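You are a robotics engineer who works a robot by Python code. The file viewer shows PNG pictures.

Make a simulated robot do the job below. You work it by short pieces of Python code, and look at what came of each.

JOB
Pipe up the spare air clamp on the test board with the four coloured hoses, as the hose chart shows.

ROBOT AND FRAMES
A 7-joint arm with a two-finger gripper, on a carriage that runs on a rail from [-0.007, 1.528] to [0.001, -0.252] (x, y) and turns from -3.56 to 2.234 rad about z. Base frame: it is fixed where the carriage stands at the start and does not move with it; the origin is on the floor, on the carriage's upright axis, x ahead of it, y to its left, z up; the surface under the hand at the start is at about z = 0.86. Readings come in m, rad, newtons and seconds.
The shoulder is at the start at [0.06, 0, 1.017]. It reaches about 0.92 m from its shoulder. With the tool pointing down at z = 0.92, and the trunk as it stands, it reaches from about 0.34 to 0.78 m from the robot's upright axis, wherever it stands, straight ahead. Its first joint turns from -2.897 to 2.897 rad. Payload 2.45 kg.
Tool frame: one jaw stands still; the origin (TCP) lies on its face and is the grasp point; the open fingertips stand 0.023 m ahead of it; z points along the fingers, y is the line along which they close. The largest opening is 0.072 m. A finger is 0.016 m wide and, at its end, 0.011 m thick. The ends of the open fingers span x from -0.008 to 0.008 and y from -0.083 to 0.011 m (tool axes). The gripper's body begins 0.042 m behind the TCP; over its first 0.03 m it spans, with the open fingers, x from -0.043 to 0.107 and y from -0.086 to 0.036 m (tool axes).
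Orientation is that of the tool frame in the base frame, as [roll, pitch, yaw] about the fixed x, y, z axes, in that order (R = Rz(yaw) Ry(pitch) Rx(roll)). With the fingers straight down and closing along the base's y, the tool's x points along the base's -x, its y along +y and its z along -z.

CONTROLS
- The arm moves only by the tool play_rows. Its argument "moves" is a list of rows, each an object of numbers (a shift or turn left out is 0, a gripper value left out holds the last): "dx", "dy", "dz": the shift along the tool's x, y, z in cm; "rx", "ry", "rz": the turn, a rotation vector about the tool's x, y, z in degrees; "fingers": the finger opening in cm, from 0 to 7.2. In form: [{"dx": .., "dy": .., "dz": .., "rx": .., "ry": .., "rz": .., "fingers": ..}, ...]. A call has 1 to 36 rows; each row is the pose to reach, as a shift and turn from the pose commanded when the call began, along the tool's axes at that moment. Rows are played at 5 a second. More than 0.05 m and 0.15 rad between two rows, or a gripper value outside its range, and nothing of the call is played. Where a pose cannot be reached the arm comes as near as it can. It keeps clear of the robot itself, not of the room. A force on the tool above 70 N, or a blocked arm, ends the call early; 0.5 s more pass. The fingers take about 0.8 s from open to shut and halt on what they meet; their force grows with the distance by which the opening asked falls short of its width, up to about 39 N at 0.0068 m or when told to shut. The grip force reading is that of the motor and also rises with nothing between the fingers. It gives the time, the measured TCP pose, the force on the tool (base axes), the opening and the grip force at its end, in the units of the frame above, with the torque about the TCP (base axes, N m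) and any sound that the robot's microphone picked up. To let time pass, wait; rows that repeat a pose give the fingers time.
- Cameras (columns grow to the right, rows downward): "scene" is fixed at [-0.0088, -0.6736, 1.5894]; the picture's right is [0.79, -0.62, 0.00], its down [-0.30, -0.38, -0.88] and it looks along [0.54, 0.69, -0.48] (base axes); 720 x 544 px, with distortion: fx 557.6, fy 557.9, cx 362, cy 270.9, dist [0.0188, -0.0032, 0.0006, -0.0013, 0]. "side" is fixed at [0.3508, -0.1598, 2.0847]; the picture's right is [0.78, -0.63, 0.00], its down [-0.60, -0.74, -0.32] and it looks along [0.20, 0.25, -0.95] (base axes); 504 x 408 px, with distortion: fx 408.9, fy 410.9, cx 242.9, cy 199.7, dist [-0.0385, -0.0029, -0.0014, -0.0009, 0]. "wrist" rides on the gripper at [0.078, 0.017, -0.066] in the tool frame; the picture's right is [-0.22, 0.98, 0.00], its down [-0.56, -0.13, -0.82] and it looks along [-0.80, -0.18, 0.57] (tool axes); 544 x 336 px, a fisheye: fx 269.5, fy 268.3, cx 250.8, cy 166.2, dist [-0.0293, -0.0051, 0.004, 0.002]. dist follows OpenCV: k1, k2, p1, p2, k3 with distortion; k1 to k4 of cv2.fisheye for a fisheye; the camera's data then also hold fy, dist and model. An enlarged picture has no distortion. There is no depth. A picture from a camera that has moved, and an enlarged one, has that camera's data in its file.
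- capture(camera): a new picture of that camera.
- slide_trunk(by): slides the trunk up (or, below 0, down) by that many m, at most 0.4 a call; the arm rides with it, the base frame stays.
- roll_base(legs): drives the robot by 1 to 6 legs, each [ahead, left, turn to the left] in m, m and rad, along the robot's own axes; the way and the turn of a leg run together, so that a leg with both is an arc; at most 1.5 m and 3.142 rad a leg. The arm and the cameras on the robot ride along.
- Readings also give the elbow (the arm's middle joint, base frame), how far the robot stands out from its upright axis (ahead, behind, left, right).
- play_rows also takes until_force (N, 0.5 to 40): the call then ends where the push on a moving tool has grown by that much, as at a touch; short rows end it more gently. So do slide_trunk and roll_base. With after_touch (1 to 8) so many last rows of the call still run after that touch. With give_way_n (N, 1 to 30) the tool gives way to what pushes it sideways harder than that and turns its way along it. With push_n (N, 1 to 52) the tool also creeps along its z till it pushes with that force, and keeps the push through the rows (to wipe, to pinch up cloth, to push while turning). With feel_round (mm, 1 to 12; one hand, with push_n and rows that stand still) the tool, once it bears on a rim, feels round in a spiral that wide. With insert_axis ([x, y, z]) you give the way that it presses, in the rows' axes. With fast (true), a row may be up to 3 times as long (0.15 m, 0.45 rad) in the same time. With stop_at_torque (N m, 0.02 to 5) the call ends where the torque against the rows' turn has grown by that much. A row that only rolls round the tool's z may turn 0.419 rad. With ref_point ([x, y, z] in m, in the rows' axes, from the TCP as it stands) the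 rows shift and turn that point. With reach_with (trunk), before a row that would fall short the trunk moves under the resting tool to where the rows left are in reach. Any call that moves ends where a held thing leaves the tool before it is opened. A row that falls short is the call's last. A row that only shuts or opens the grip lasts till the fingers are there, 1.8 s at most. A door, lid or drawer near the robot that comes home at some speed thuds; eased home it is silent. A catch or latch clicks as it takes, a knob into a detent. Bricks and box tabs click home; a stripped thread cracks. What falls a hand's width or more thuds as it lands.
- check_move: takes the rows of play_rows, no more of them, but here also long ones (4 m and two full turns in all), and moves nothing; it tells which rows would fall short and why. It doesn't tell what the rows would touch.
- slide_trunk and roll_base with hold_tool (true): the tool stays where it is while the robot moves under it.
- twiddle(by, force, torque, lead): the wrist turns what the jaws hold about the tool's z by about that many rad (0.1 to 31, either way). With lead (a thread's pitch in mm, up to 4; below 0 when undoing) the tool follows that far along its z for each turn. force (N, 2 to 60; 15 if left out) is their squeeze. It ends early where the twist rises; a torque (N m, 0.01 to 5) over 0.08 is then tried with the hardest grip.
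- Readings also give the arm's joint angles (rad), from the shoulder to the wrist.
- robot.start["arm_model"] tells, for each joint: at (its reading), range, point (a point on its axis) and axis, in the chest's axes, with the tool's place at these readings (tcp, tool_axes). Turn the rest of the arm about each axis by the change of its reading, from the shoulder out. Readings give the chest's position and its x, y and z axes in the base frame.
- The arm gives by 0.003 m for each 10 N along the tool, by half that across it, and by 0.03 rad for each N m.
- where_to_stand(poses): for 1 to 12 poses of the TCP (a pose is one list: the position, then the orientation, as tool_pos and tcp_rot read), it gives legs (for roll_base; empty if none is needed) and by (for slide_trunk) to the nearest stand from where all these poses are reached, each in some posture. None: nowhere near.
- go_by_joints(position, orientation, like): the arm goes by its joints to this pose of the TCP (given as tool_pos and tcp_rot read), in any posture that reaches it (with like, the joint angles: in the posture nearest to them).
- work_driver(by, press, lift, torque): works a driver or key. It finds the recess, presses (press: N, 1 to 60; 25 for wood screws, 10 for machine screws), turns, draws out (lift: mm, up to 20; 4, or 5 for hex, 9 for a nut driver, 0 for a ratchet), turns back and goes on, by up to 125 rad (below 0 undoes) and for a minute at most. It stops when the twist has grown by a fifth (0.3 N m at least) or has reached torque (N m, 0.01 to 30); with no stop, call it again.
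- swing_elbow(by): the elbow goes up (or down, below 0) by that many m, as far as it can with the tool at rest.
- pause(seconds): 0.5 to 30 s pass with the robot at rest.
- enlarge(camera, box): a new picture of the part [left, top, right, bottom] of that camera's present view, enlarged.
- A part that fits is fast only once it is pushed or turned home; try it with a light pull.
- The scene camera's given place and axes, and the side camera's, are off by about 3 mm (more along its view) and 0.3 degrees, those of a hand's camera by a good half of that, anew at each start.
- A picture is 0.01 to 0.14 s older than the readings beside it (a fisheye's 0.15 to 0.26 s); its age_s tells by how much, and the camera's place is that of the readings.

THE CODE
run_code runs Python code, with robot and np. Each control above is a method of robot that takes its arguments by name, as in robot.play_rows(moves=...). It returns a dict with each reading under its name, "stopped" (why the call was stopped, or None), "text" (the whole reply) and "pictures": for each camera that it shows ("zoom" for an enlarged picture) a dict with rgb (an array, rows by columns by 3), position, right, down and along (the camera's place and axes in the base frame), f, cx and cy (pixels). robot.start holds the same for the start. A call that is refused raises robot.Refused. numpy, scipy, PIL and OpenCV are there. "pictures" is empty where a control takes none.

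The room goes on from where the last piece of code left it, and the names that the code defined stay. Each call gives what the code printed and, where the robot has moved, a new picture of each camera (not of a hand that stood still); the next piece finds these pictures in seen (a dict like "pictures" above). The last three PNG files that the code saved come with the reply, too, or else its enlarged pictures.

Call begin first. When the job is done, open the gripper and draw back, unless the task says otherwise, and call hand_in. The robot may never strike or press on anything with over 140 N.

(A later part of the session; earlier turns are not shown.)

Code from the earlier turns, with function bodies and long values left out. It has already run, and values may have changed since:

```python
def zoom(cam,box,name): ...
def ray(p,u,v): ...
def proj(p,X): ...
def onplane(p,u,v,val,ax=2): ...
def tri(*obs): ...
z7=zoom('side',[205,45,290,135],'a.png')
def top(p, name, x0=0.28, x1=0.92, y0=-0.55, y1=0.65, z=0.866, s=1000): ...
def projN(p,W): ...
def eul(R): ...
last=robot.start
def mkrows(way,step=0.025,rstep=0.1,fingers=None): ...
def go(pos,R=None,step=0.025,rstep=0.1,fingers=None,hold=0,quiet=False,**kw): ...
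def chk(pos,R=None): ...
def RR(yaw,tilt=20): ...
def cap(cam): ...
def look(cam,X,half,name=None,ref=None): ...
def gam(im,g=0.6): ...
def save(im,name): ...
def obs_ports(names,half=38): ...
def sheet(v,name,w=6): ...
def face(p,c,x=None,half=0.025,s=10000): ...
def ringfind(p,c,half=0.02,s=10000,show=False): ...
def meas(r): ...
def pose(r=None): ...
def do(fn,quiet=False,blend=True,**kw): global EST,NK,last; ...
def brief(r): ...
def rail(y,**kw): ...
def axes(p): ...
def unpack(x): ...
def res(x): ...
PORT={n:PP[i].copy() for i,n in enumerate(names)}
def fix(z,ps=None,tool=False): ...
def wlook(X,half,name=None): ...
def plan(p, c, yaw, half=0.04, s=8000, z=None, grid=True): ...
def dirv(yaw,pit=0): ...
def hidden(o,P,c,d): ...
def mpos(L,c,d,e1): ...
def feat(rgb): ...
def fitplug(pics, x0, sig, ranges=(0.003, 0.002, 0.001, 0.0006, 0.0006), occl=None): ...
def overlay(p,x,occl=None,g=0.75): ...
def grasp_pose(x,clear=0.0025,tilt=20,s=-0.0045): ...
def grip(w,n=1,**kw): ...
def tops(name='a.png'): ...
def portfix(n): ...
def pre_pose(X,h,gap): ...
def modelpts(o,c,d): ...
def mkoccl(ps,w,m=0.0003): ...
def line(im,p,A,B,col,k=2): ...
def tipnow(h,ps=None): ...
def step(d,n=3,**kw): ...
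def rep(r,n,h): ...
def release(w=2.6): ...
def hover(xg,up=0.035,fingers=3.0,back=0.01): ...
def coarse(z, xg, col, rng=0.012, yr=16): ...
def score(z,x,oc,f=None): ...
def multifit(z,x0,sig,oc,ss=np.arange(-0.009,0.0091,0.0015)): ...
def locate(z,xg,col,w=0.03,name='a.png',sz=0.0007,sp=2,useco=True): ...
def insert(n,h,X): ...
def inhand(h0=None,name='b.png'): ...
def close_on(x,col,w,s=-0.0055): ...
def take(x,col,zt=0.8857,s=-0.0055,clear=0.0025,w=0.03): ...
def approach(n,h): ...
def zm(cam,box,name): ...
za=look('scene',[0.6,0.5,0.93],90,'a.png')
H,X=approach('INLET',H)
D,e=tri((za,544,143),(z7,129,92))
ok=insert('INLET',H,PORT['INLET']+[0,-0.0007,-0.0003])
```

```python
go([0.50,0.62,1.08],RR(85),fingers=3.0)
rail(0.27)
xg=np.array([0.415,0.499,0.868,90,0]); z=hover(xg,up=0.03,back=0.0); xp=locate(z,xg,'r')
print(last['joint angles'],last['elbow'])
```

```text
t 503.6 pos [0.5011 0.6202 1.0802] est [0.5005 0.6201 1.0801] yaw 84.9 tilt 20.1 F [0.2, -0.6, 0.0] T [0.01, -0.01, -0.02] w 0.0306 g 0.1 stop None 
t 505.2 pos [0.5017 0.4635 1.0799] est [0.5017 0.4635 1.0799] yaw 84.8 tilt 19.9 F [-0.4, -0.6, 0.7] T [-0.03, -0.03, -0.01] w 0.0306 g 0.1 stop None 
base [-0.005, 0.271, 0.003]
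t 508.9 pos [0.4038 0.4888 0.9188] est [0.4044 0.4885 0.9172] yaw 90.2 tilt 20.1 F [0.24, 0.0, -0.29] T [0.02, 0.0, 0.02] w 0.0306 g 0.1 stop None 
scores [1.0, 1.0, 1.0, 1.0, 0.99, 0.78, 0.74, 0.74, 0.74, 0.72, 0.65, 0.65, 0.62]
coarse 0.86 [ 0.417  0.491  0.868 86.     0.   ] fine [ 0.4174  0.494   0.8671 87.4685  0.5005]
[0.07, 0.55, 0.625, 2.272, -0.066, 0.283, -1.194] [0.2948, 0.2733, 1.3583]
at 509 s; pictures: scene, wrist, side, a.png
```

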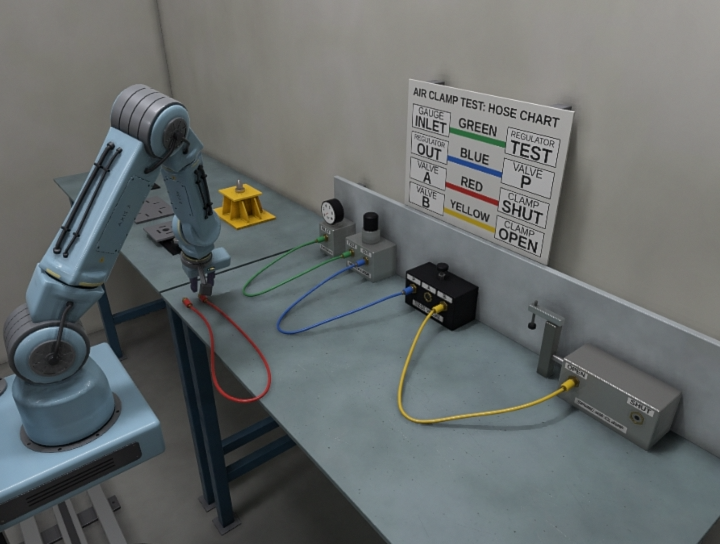

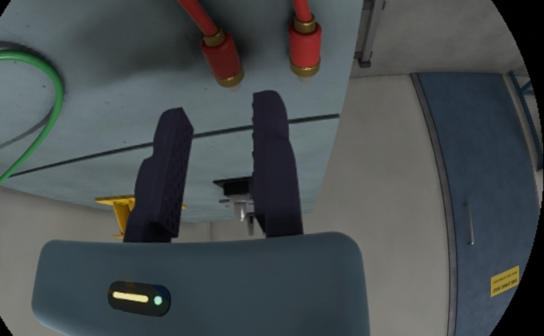

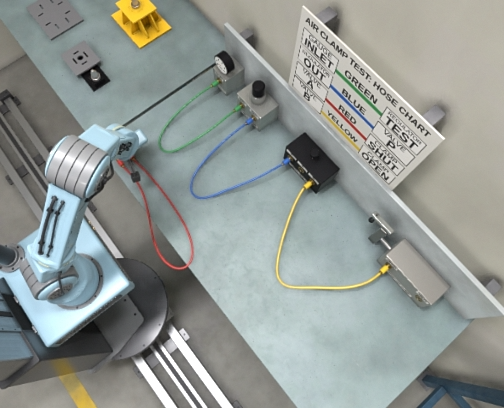

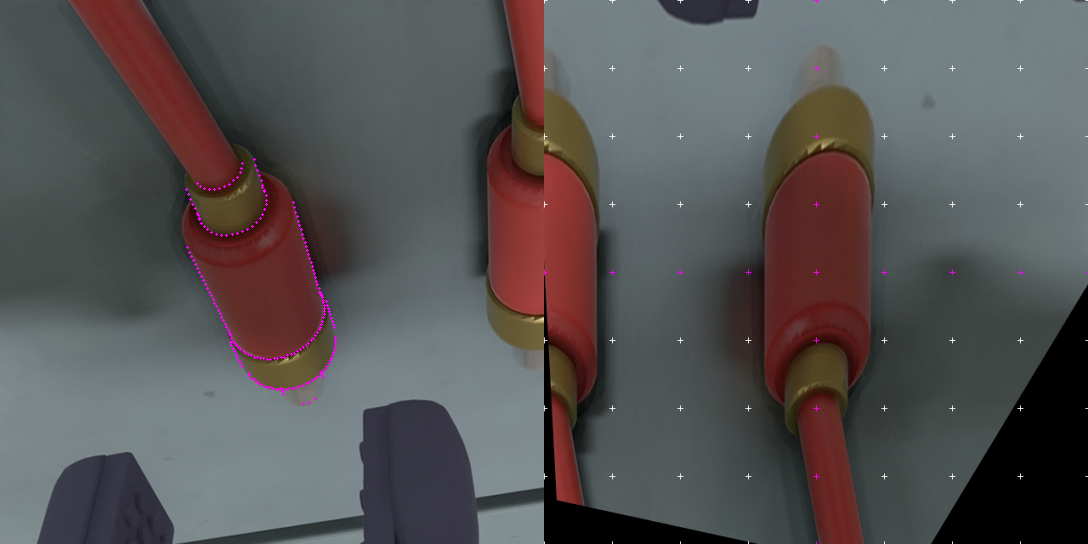

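```python
if take(xp,'r',s=-0.005):
    p,R=pose(); go(p+[0.005,0,0.008],R,step=0.004,hold=2); H=inhand()
    go([0.455,0.495,0.90],R,step=0.006,hold=1)
    look('scene',[0.42,0.40,0.87],80,'a.png')
    go([0.53,0.50,0.955],RR(78),step=0.008,hold=3)
    tops('c.png')
```

```text
t 511.3 pos [0.4074 0.4847 0.885 ] est [0.407  0.4835 0.8855] yaw 87.2 tilt 20.1 F [0.3, 0.09, -0.14] T [0.02, 0.0, -0.03] w 0.0306 g 0.1 stop None 
scores [1.0, 1.0, 1.0, 1.0, 0.98, 0.97, 0.96, 0.74, 0.72, 0.71, 0.68, 0.68, 0.61]
coarse 0.00 [ 0.4174  0.494   0.868  87.4685  0.5005] fine [ 0.4162  0.4964  0.8682 87.9543  1.1623]
t 512.6 pos [0.407  0.4852 0.8869] est [0.4078 0.4853 0.8855] yaw 87.8 tilt 19.6 F [0.33, 0.05, 1.07] T [0.0, -0.01, -0.01] w 0.0137 g 39.3 stop None 
t 513.1 pos [0.407  0.4852 0.8869] est [0.4078 0.4853 0.8855] yaw 87.8 tilt 19.6 F [0.62, -0.05, 2.03] T [0.0, -0.07, -0.02] w 0.0133 g 39.2 stop None 
t 514.2 pos [0.4127 0.4854 0.8946] est [0.4128 0.4853 0.8938] yaw 87.9 tilt 19.6 F [0.12, -0.27, -0.59] T [0.03, -0.02, 0.01] w 0.0133 g 38.9 stop None 
scores [0.95, 0.95, 0.95, 0.94, 0.89, 0.89, 0.65, 0.65, 0.65]
inhand [ 0.011  -0.0068 -0.0184 -0.3406  1.5264] tip [ 0.039  -0.0069 -0.0177]
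t 516.3 pos [0.4545 0.4947 0.9002] est [0.4549 0.4949 0.9001] yaw 88.0 tilt 20.1 F [-0.2, -0.1, 0.2] T [0.02, 0.02, -0.02] w 0.0133 g 38.8 stop None 
t 519.4 pos [0.5304 0.4979 0.954 ] est [0.5302 0.499  0.9545] yaw 78.0 tilt 20.0 F [0.37, 0.01, -0.33] T [0.0, 0.02, -0.02] w 0.0133 g 39.6 stop None
at 519 s; pictures: scene, wrist, side, b.png, a.png, c.png
```

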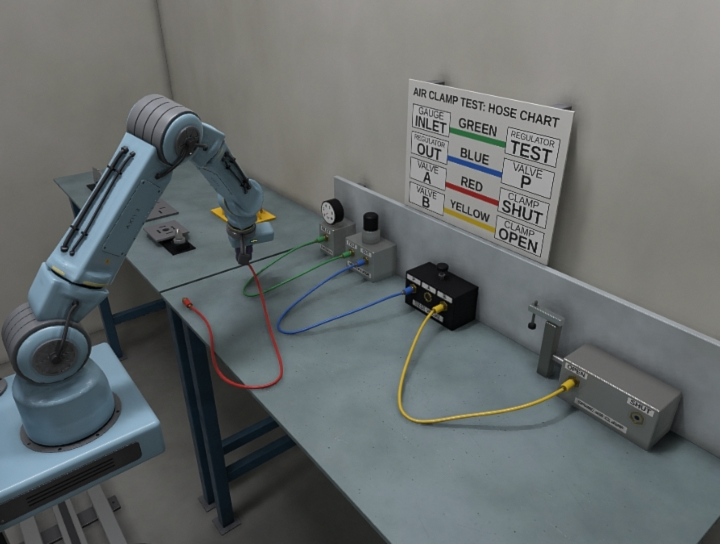

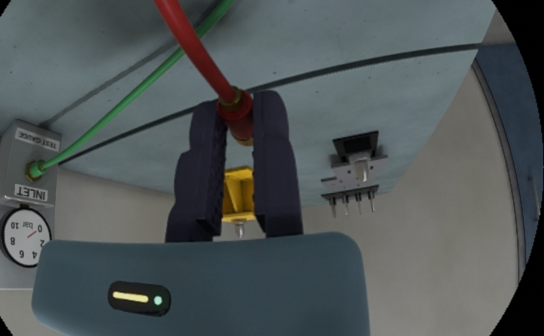

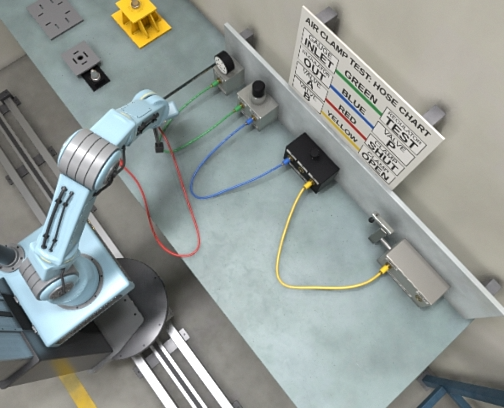

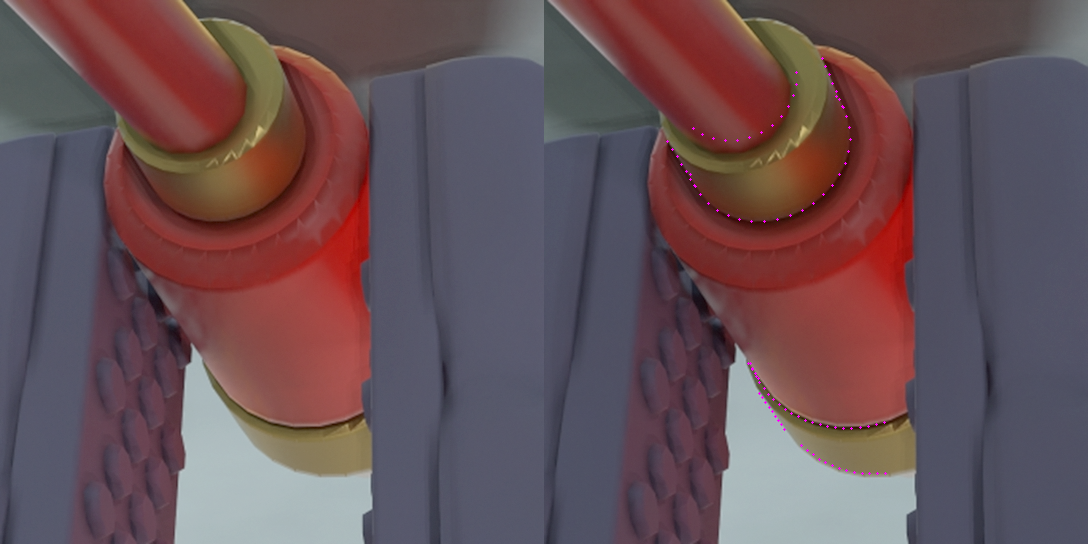

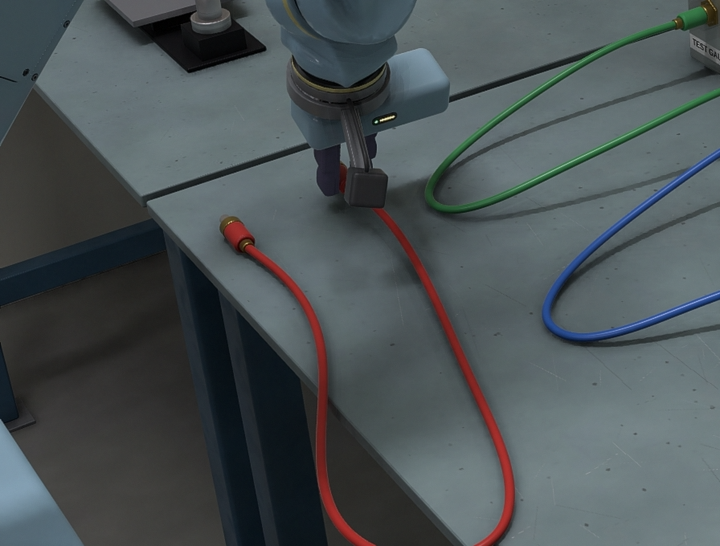

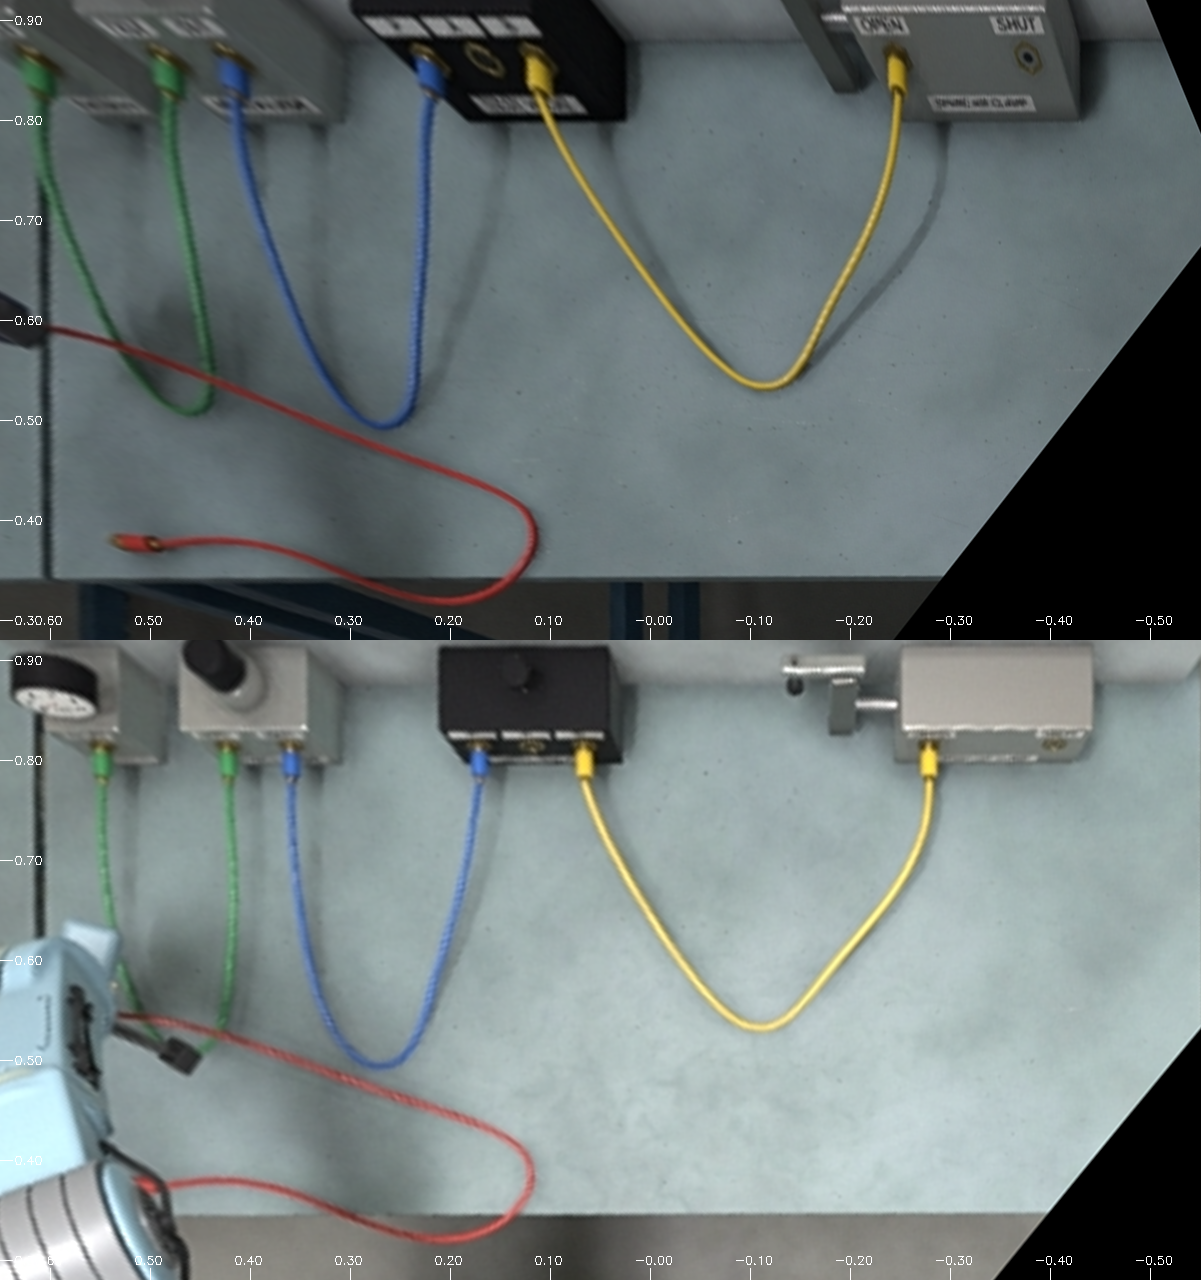

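```python
go([0.66,0.44,1.02],RR(58),step=0.01,quiet=True)
go([0.72,0.30,1.05],RR(40),step=0.01,hold=2)
look('scene',[0.45,0.25,0.87],130,'a.png')
go([0.73,0.12,1.06],RR(20),step=0.01,hold=3)
tops('c.png')
```

```text
t 526.8 pos [0.7199 0.3017 1.0504] est [0.7199 0.3008 1.0502] yaw 39.9 tilt 19.9 F [-0.02, -0.22, -0.05] T [0.01, 0.0, 0.0] w 0.0133 g 38.9 stop None 
t 531.3 pos [0.7287 0.1181 1.0595] est [0.7293 0.119  1.0598] yaw 20.1 tilt 19.9 F [0.36, 0.09, -0.37] T [0.01, 0.02, 0.0] w 0.0133 g 39.3 stop None
at 531 s; pictures: scene, wrist, side, a.png, c.png
```

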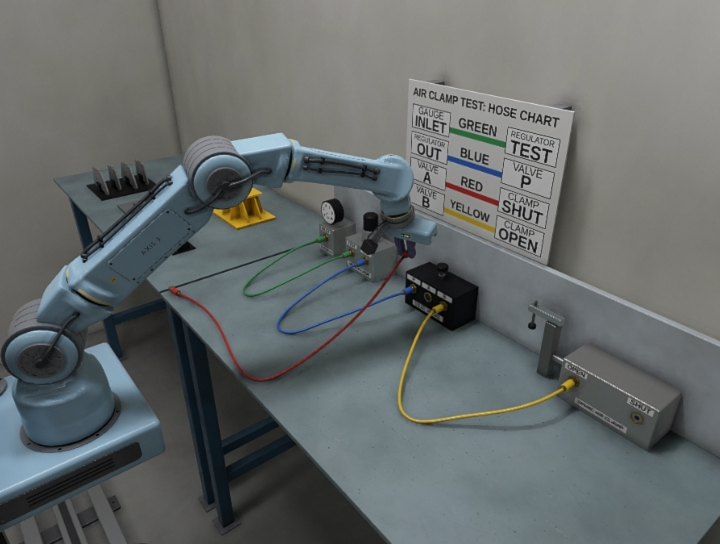

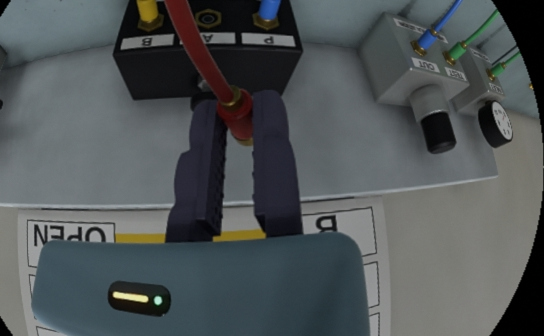

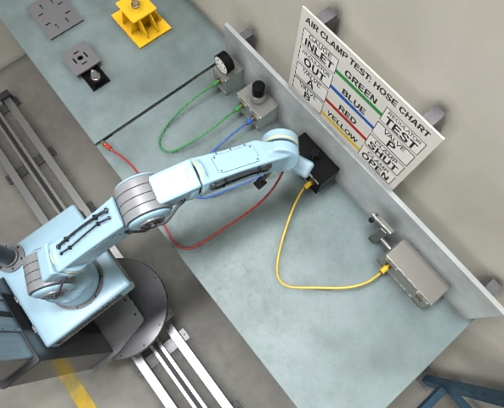

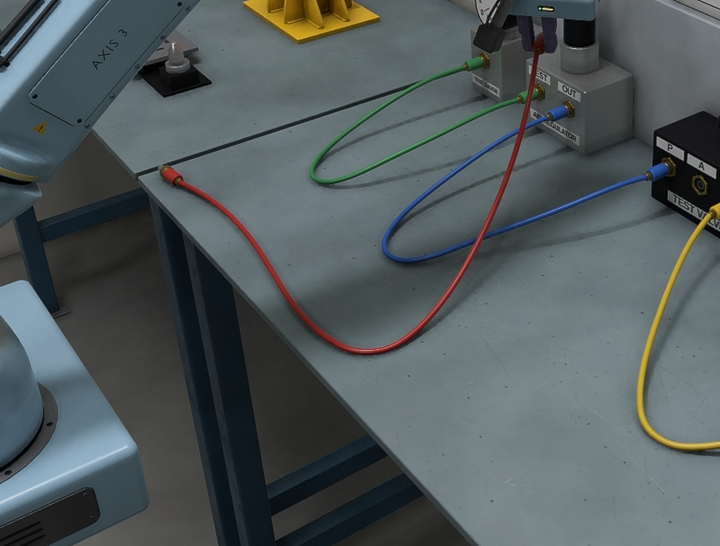

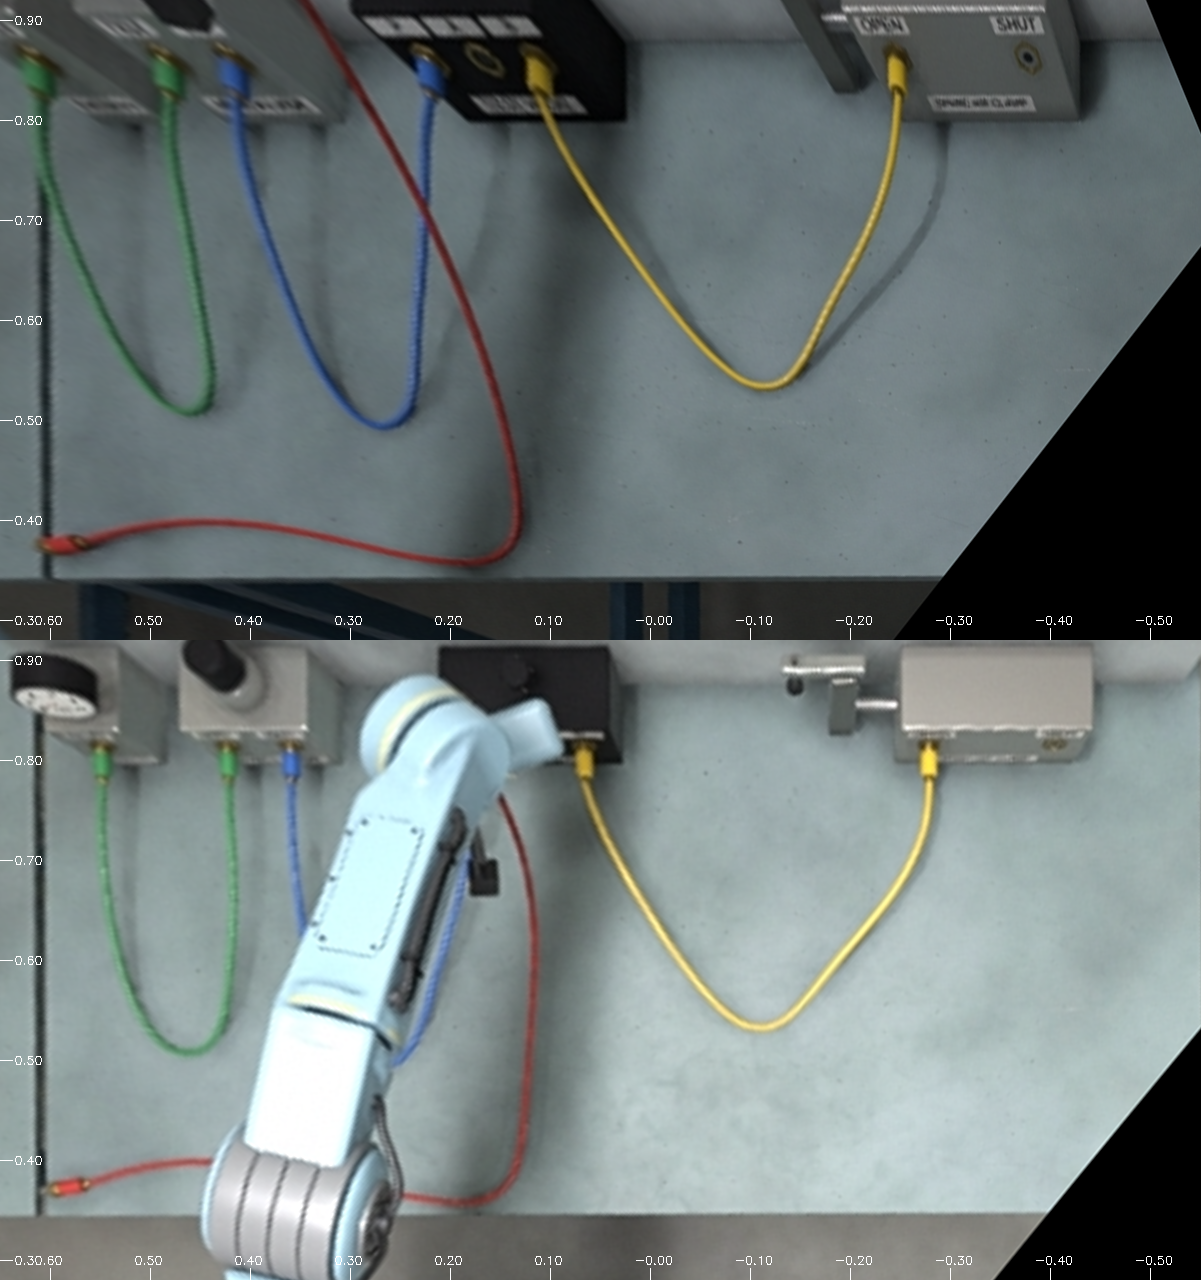

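```python
go([0.73,0.11,1.07],RR(10),step=0.01,quiet=True)
rail(0.0,until_force=10)
look('scene',[0.45,0.2,0.87],150,'a.png')
rail(-0.247,until_force=10)
do(robot.pause,seconds=1)
tops('c.png')
```

```text
t 538.4 pos [ 0.7317 -0.1563  1.0689] est [ 0.7317 -0.1563  1.0689] yaw 10.0 tilt 20.2 F [0.4, 0.7, -0.3] T [0.02, -0.02, -0.02] w 0.0133 g 39.1 stop None 
base [0.0001, 0.0035, 0.005]
t 544.2 pos [ 0.7305 -0.4081  1.0694] est [ 0.7305 -0.4081  1.0694] yaw 10.0 tilt 20.2 F [0.4, -0.5, -1.1] T [0.0, -0.03, -0.02] w 0.0133 g 39.1 stop None 
base [0.0022, -0.2463, 0.004]
t 545.3 pos [ 0.7305 -0.4082  1.0694] est [ 0.7305 -0.4081  1.0694] yaw 10.0 tilt 20.2 F [0.2, 0.41, -0.65] T [0.0, -0.03, 0.03] w 0.0133 g 39.4 stop None
at 547 s; pictures: scene, wrist, side, a.png, c.png
```

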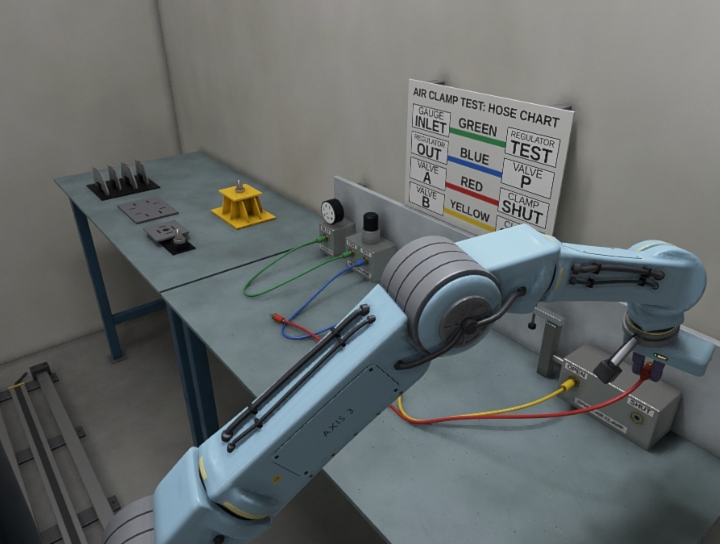

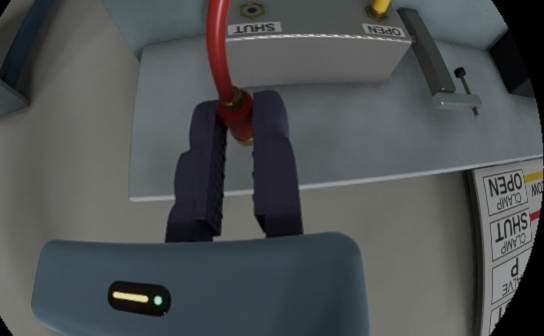

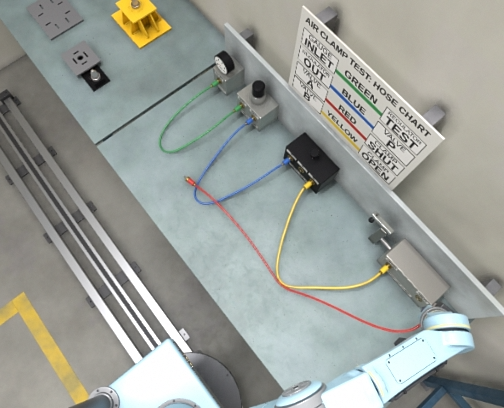

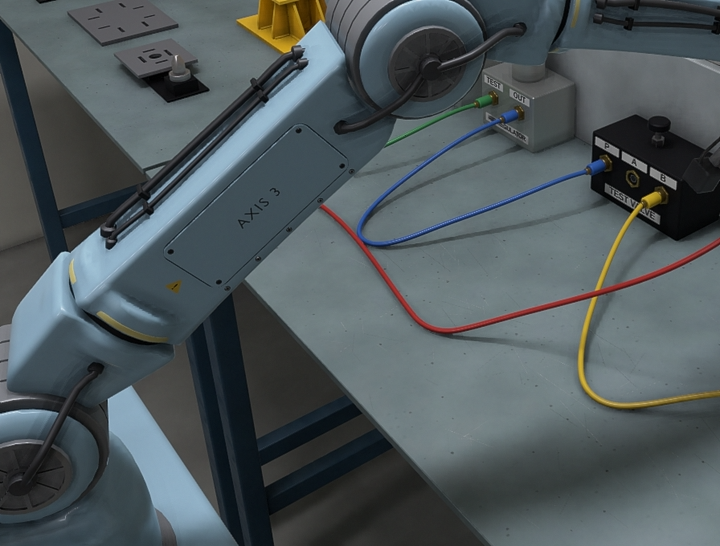

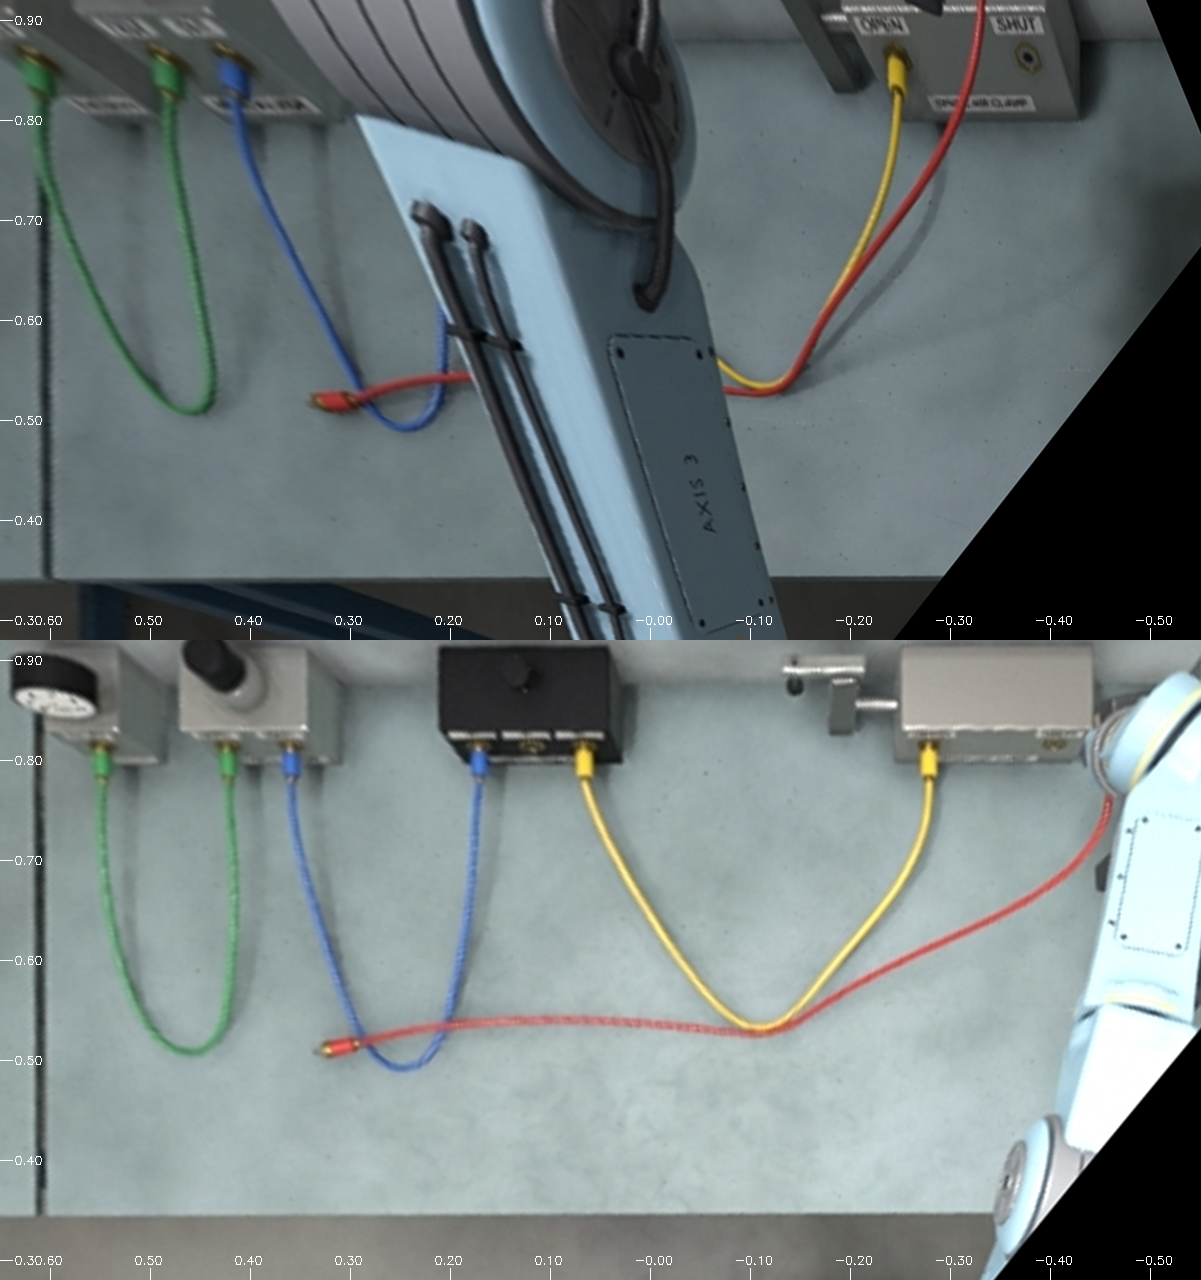

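```python
look('scene',[0.515,0.28,0.87],40,'a.png'); look('side',[0.52,0.26,0.87],35,'b.png'); look('side',[0.53,-0.11,0.87],35,'c.png')
```

```text
at 547 s; pictures: a.png, b.png, c.png
```

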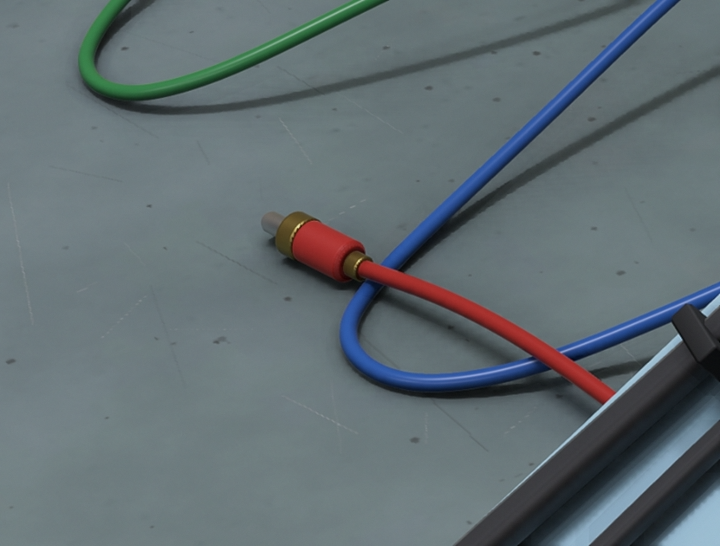

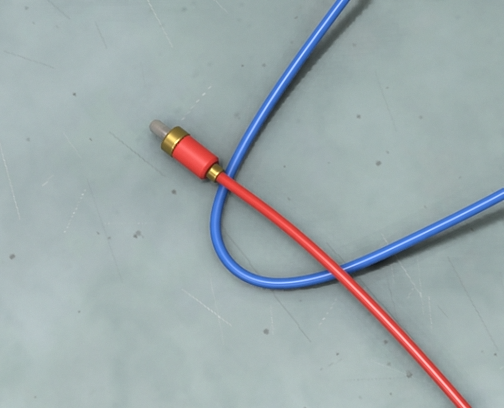

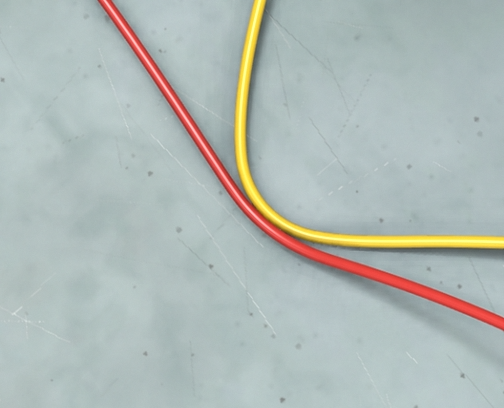

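```python
go([0.73,-0.392,1.0],RR(0),step=0.01,hold=1)
H=inhand(H)
H,X=approach('SHUT',H)
p,R=pre_pose(PORT['SHUT'],H,-0.025); chk(p,R)
```

```text
t 549.7 pos [ 0.7312 -0.3936  1.0004] est [ 0.7306 -0.3928  1.0002] yaw 0.2 tilt 19.9 F [0.8, 0.6, 0.7] T [0.0, 0.0, -0.03] w 0.0133 g 38.2 stop None 
scores [0.89, 0.89, 0.89, 0.89, 0.89]
inhand [ 0.011  -0.0067 -0.0185  0.071   1.7391] tip [ 0.039  -0.0067 -0.0176]
port SHUT seen-offset mm [ 0.   -0.45  0.25] score 0.59
port SHUT seen-offset mm [0.   0.25 0.45] score 0.58
port SHUT seen-offset mm [ 0.   -0.25  0.85] score 0.56
scores [0.95, 0.95, 0.95, 0.95, 0.95]
inhand [ 0.011  -0.0067 -0.0184  0.1556  1.6458] tip [ 0.039  -0.0066 -0.0176]
every row is in reach
at 554 s; pictures: scene, wrist, side, a.png, b.png
```

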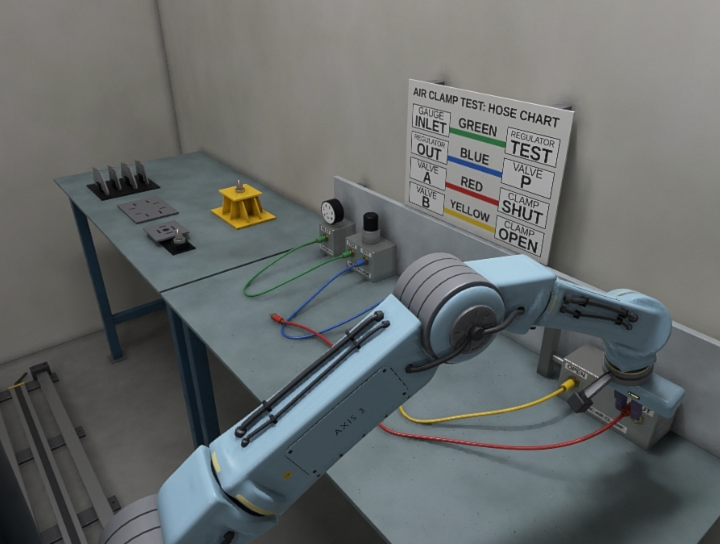

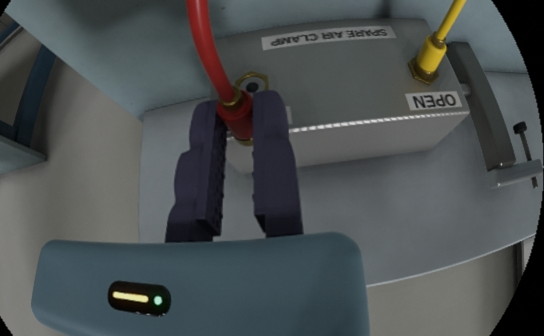

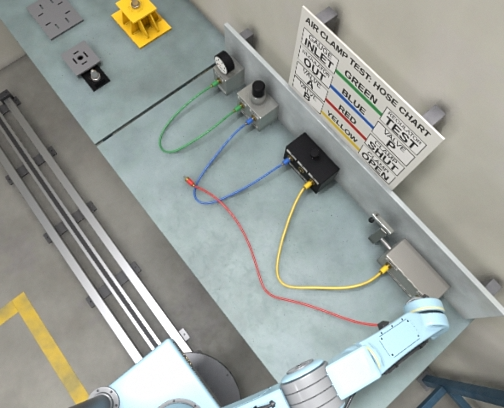

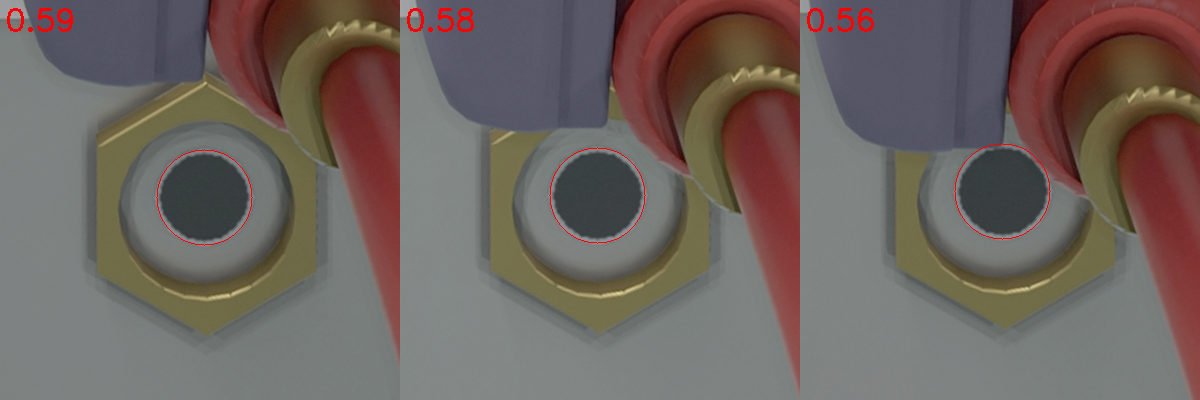

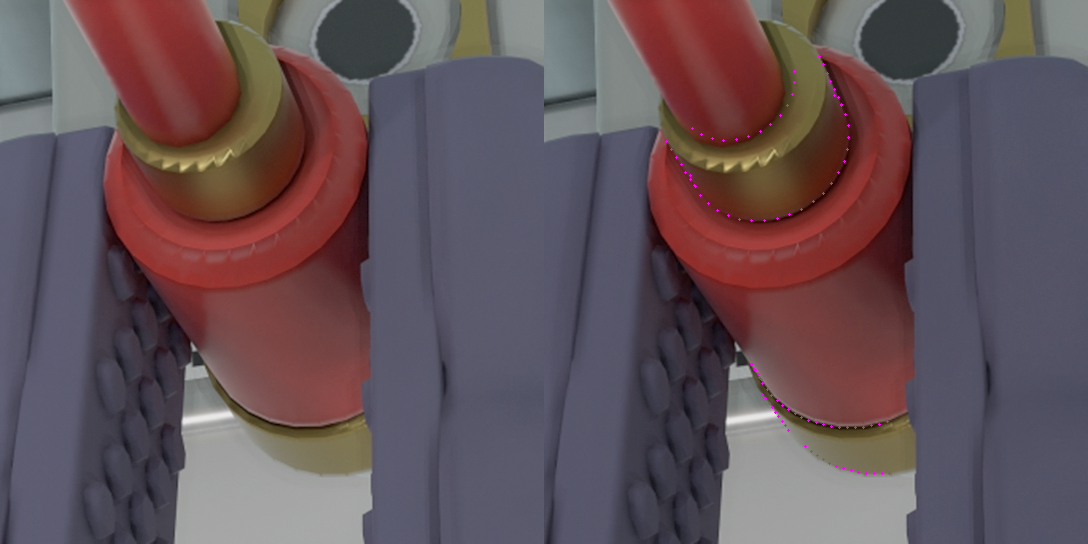

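```python
ok=insert('SHUT',H,X-[0,0,0.0003])
if ok:
    release(); go([0.60,-0.22,1.10],RR(50),fingers=2.6)
    rail(0.15)
    look('scene',[0.77,-0.34,0.91],70,'b.png'); tops()
```

```text
t 556.4 pos [ 0.7576 -0.3928  0.9323] est [ 0.7584 -0.3921  0.934 ] yaw 0.5 tilt 18.4 F [0.36, 0.29, -0.68] T [0.0, -0.02, -0.01] w 0.0133 g 39.3 stop None 
cmd depth -0.5 meas [-1.2  1.  -0.2] F [-0.24, -0.17, -0.43] T [0.04, 0.02, -0.01] w 0.0133 None {}
cmd depth 1.0 meas [1.1 0.9 1.2] F [0.19, 0.07, -0.24] T [0.02, -0.04, -0.01] w 0.0133 None {}
cmd depth 2.5 meas [2.1 0.1 0.2] F [-0.17, -0.79, -0.35] T [-0.01, 0.03, -0.09] w 0.0133 None {}
cmd depth 4.0 meas [ 4.1 -0.4 -1.2] F [-3.54, -1.56, -0.1] T [-0.03, 0.09, -0.07] w 0.0133 None {}
cmd depth 5.5 meas [ 4.5 -0.4 -0.6] F [-4.83, -2.23, -0.1] T [-0.04, 0.08, -0.15] w 0.0133 None {}
cmd depth 7.0 meas [ 7.1 -0.1  0.4] F [-4.39, -0.37, -0.18] T [0.0, 0.02, -0.07] w 0.0133 None {}
cmd depth 8.5 meas [ 6.5  0.3 -0.7] F [-5.77, 0.33, 1.1] T [0.02, 0.04, -0.02] w 0.0133 None {}
cmd depth 10.0 meas [ 8.6 -0.2 -0.1] F [-10.04, 0.48, 1.21] T [0.01, 0.15, -0.04] w 0.0133 None {}
cmd depth 11.5 meas [ 9.  -0.2  0. ] F [-11.78, 0.48, 0.92] T [0.02, 0.17, -0.07] w 0.0133 None {}
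cmd depth 13.0 meas [ 9.6 -0.3 -0.8] F [-13.26, 1.58, 1.48] T [-0.05, 0.18, -0.08] w 0.0133 None {}
cmd depth 14.5 meas [10.  -0.2 -0.8] F [-14.86, 0.79, 2.23] T [-0.01, 0.21, -0.1] w 0.0133 None {}
cmd depth 16.0 meas [11.5 -0.5 -1.4] F [-11.94, 1.04, 1.57] T [-0.01, 0.16, -0.08] w 0.0133 None {}
cmd depth 17.5 meas [13.9 -0.2  0.1] F [-12.56, 0.3, -0.12] T [0.02, 0.21, -0.06] w 0.0133 None {'heard': 'snap'}
cmd depth 19.0 meas [13.9 -0.1  0. ] F [-18.43, 1.25, -0.49] T [0.03, 0.22, -0.08] w 0.0133 None {}
cmd depth 20.5 meas [14.  -0.2 -0. ] F [-23.63, 2.11, 0.83] T [0.02, 0.35, -0.08] w 0.0133 None {}
cmd depth 18.0 meas [13.9 -0.4 -0.1] F [-15.93, 0.79, 1.16] T [0.01, 0.25, -0.11] w 0.0133 None {}
cmd depth 15.5 meas [14.  -0.3 -0.1] F [-7.55, -0.02, -0.72] T [-0.02, 0.19, -0.13] w 0.0133 None {}
cmd depth 14.5 meas [13.9 -0.4 -0. ] F [-3.11, 0.21, 1.27] T [0.01, 0.09, -0.07] w 0.0133 None {}
cmd depth 13.5 meas [13.9 -0.3  0. ] F [-0.34, -0.63, -0.13] T [0.0, 0.06, -0.12] w 0.0133 None {}
cmd depth 12.5 meas [13.9 -0.3  0. ] F [0.24, -0.32, -0.03] T [0.0, 0.02, -0.06] w 0.0133 None {}
cmd depth 11.5 meas [12.7  0.5 -0.9] F [4.48, -0.41, 1.9] T [-0.04, -0.11, -0.06] w 0.0133 None {}
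cmd depth 10.5 meas [12.7  0.5 -0.9] F [3.86, -0.11, 1.88] T [-0.04, -0.13, -0.02] w 0.0133 None {}
cmd depth 9.5 meas [12.7  0.5 -0.8] F [8.4, 0.13, 0.03] T [0.01, -0.15, 0.03] w 0.0133 None {}
cmd depth 11.6 meas [12.7  0.4 -0.8] F [3.59, 0.0, 0.32] T [0.02, -0.08, 0.05] w 0.0133 None {}
cmd depth 12.5 meas [12.7  0.4 -0.7] F [0.49, 0.45, 2.03] T [-0.05, -0.12, -0.02] w 0.0133 None {}
cmd depth 12.6 meas [12.7  0.4 -0.8] F [2.26, 0.98, 0.5] T [0.02, -0.1, 0.03] w 0.0133 None {}
cmd depth 13.2 meas [12.7  0.4 -0.8] F [1.86, 1.48, 0.64] T [0.0, -0.09, 0.03] w 0.0133 None {}
cmd depth 13.6 meas [12.7  0.4 -0.8] F [0.63, 0.4, 0.59] T [0.04, -0.08, 0.03] w 0.0133 None {}
snap True held True
t 578.0 pos [ 0.7731 -0.3912  0.9328] est [ 0.7741 -0.3916  0.9354] yaw 0.5 tilt 18.2 F [0.27, 1.03, 0.21] T [0.0, 0.03, 0.0] w 0.0268 g 0.1 stop None 
t 581.1 pos [ 0.7359 -0.389   1.0073] est [ 0.7358 -0.3885  1.0095] yaw 0.4 tilt 18.2 F [0.5, -1.1, 0.2] T [-0.01, -0.01, 0.03] w 0.0268 g 0.0 stop None 
t 583.6 pos [ 0.5988 -0.2198  1.0991] est [ 0.5994 -0.2199  1.0996] yaw 50.1 tilt 19.7 F [0.2, -0.1, 0.5] T [-0.04, -0.02, -0.01] w 0.0268 g 0.1 stop None 
t 586.3 pos [0.5979 0.1848 1.0986] est [0.5979 0.1848 1.0986] yaw 50.4 tilt 19.8 F [0.8, -0.1, -0.2] T [0.02, 0.01, -0.02] w 0.0268 g 0.1 stop None 
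base [0.0012, 0.1526, 0.013]
at 586 s; pictures: scene, wrist, side, b.png, a.png
```

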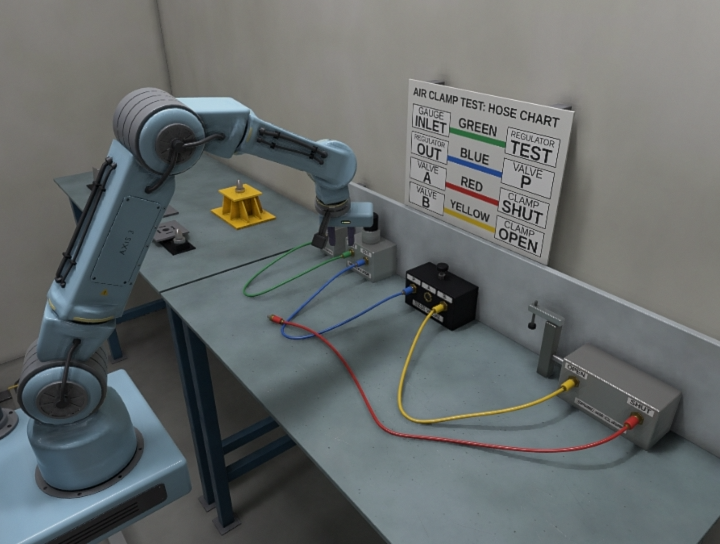

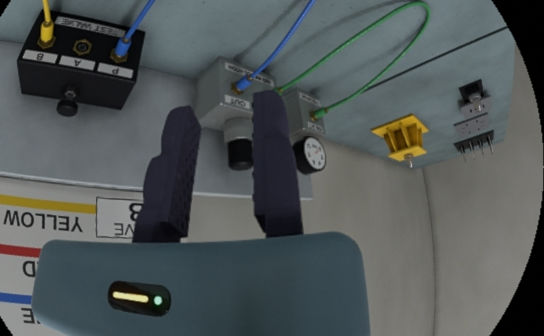

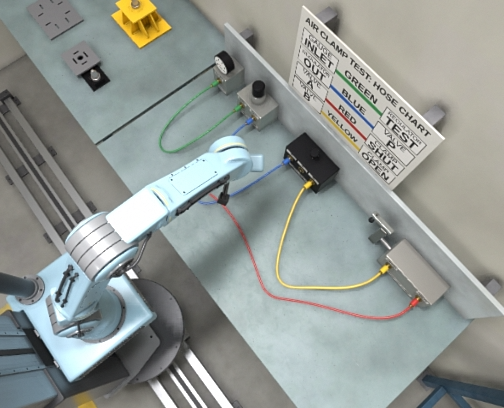

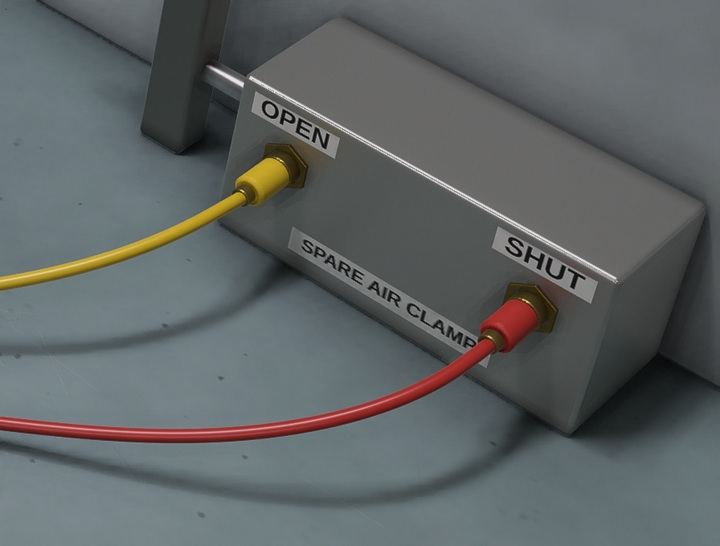

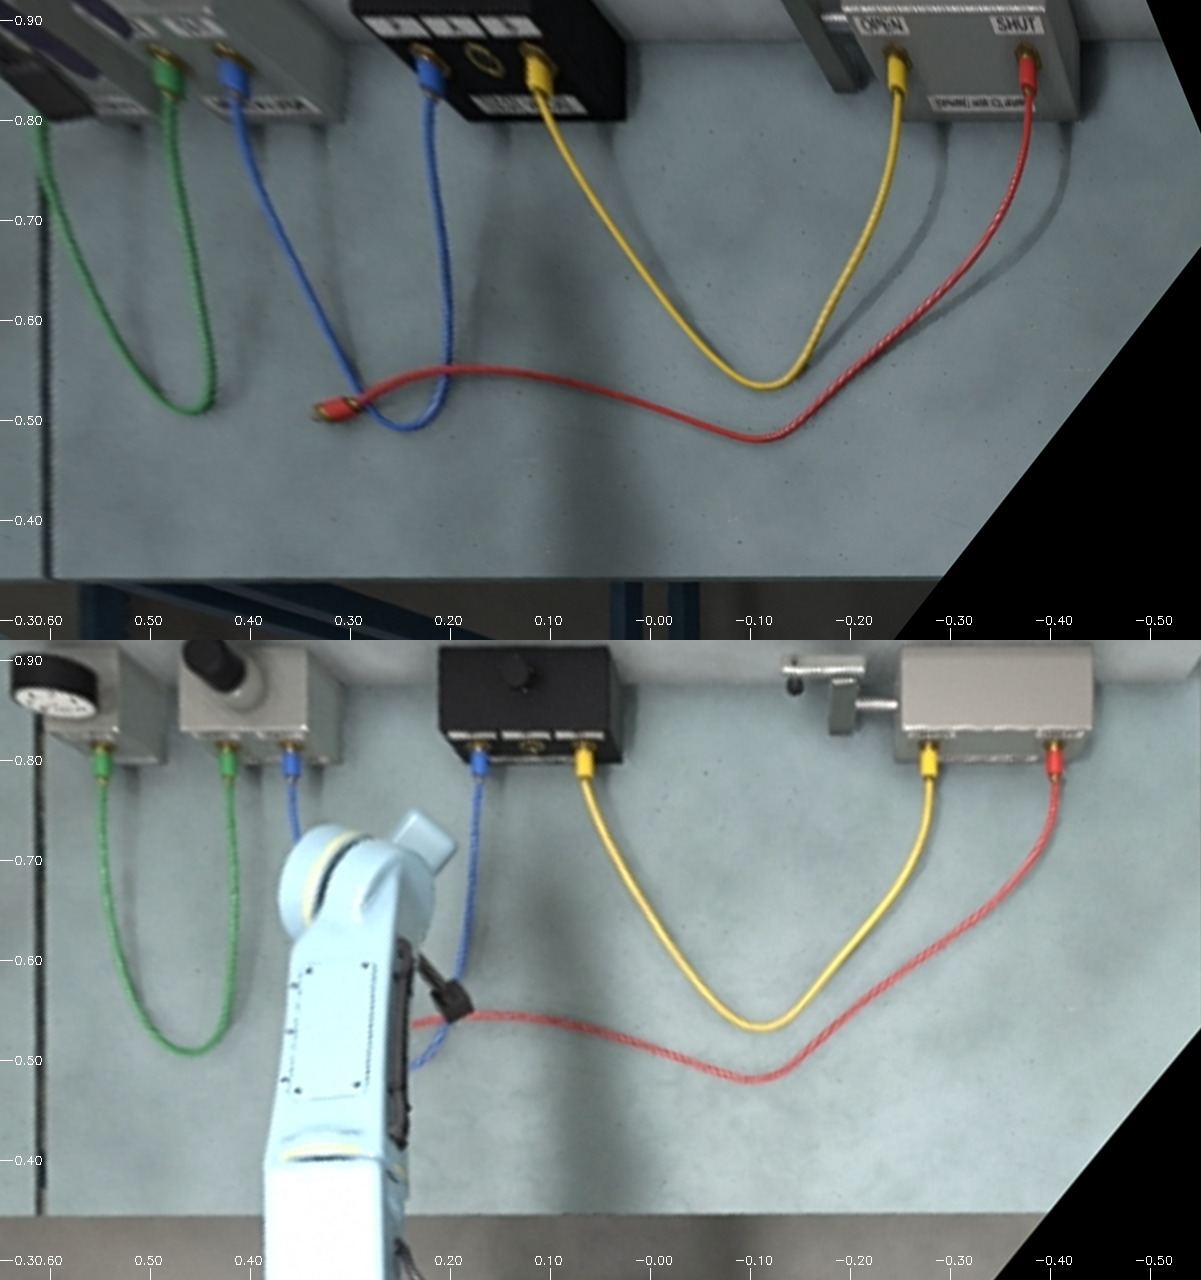

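```python
xg=np.array([0.507,0.305,0.868,105,0]); z=hover(xg,up=0.035,back=0.008,fingers=2.4); xp=locate(z,xg,'r',w=0.024,sz=0.0015,sp=6)
save(plan(z,xp[:3],xp[3],z=0.864,half=0.045),'b.png')
```

```text
t 590.4 pos [0.5044 0.2841 0.9216] est [0.5033 0.2841 0.9211] yaw 105.2 tilt 20.1 F [0.11, -0.38, -0.59] T [-0.02, 0.0, -0.02] w 0.024 g 0.1 stop None 
scores [1.0, 1.0, 1.0, 1.0, 1.0, 0.79, 0.78, 0.77, 0.76, 0.76, 0.66, 0.66, 0.65]
coarse 0.88 [  0.508   0.3     0.868 109.      0.   ] fine [  0.5077   0.3018   0.867  106.9327  -3.0128]
at 590 s; pictures: scene, wrist, side, a.png, b.png
```

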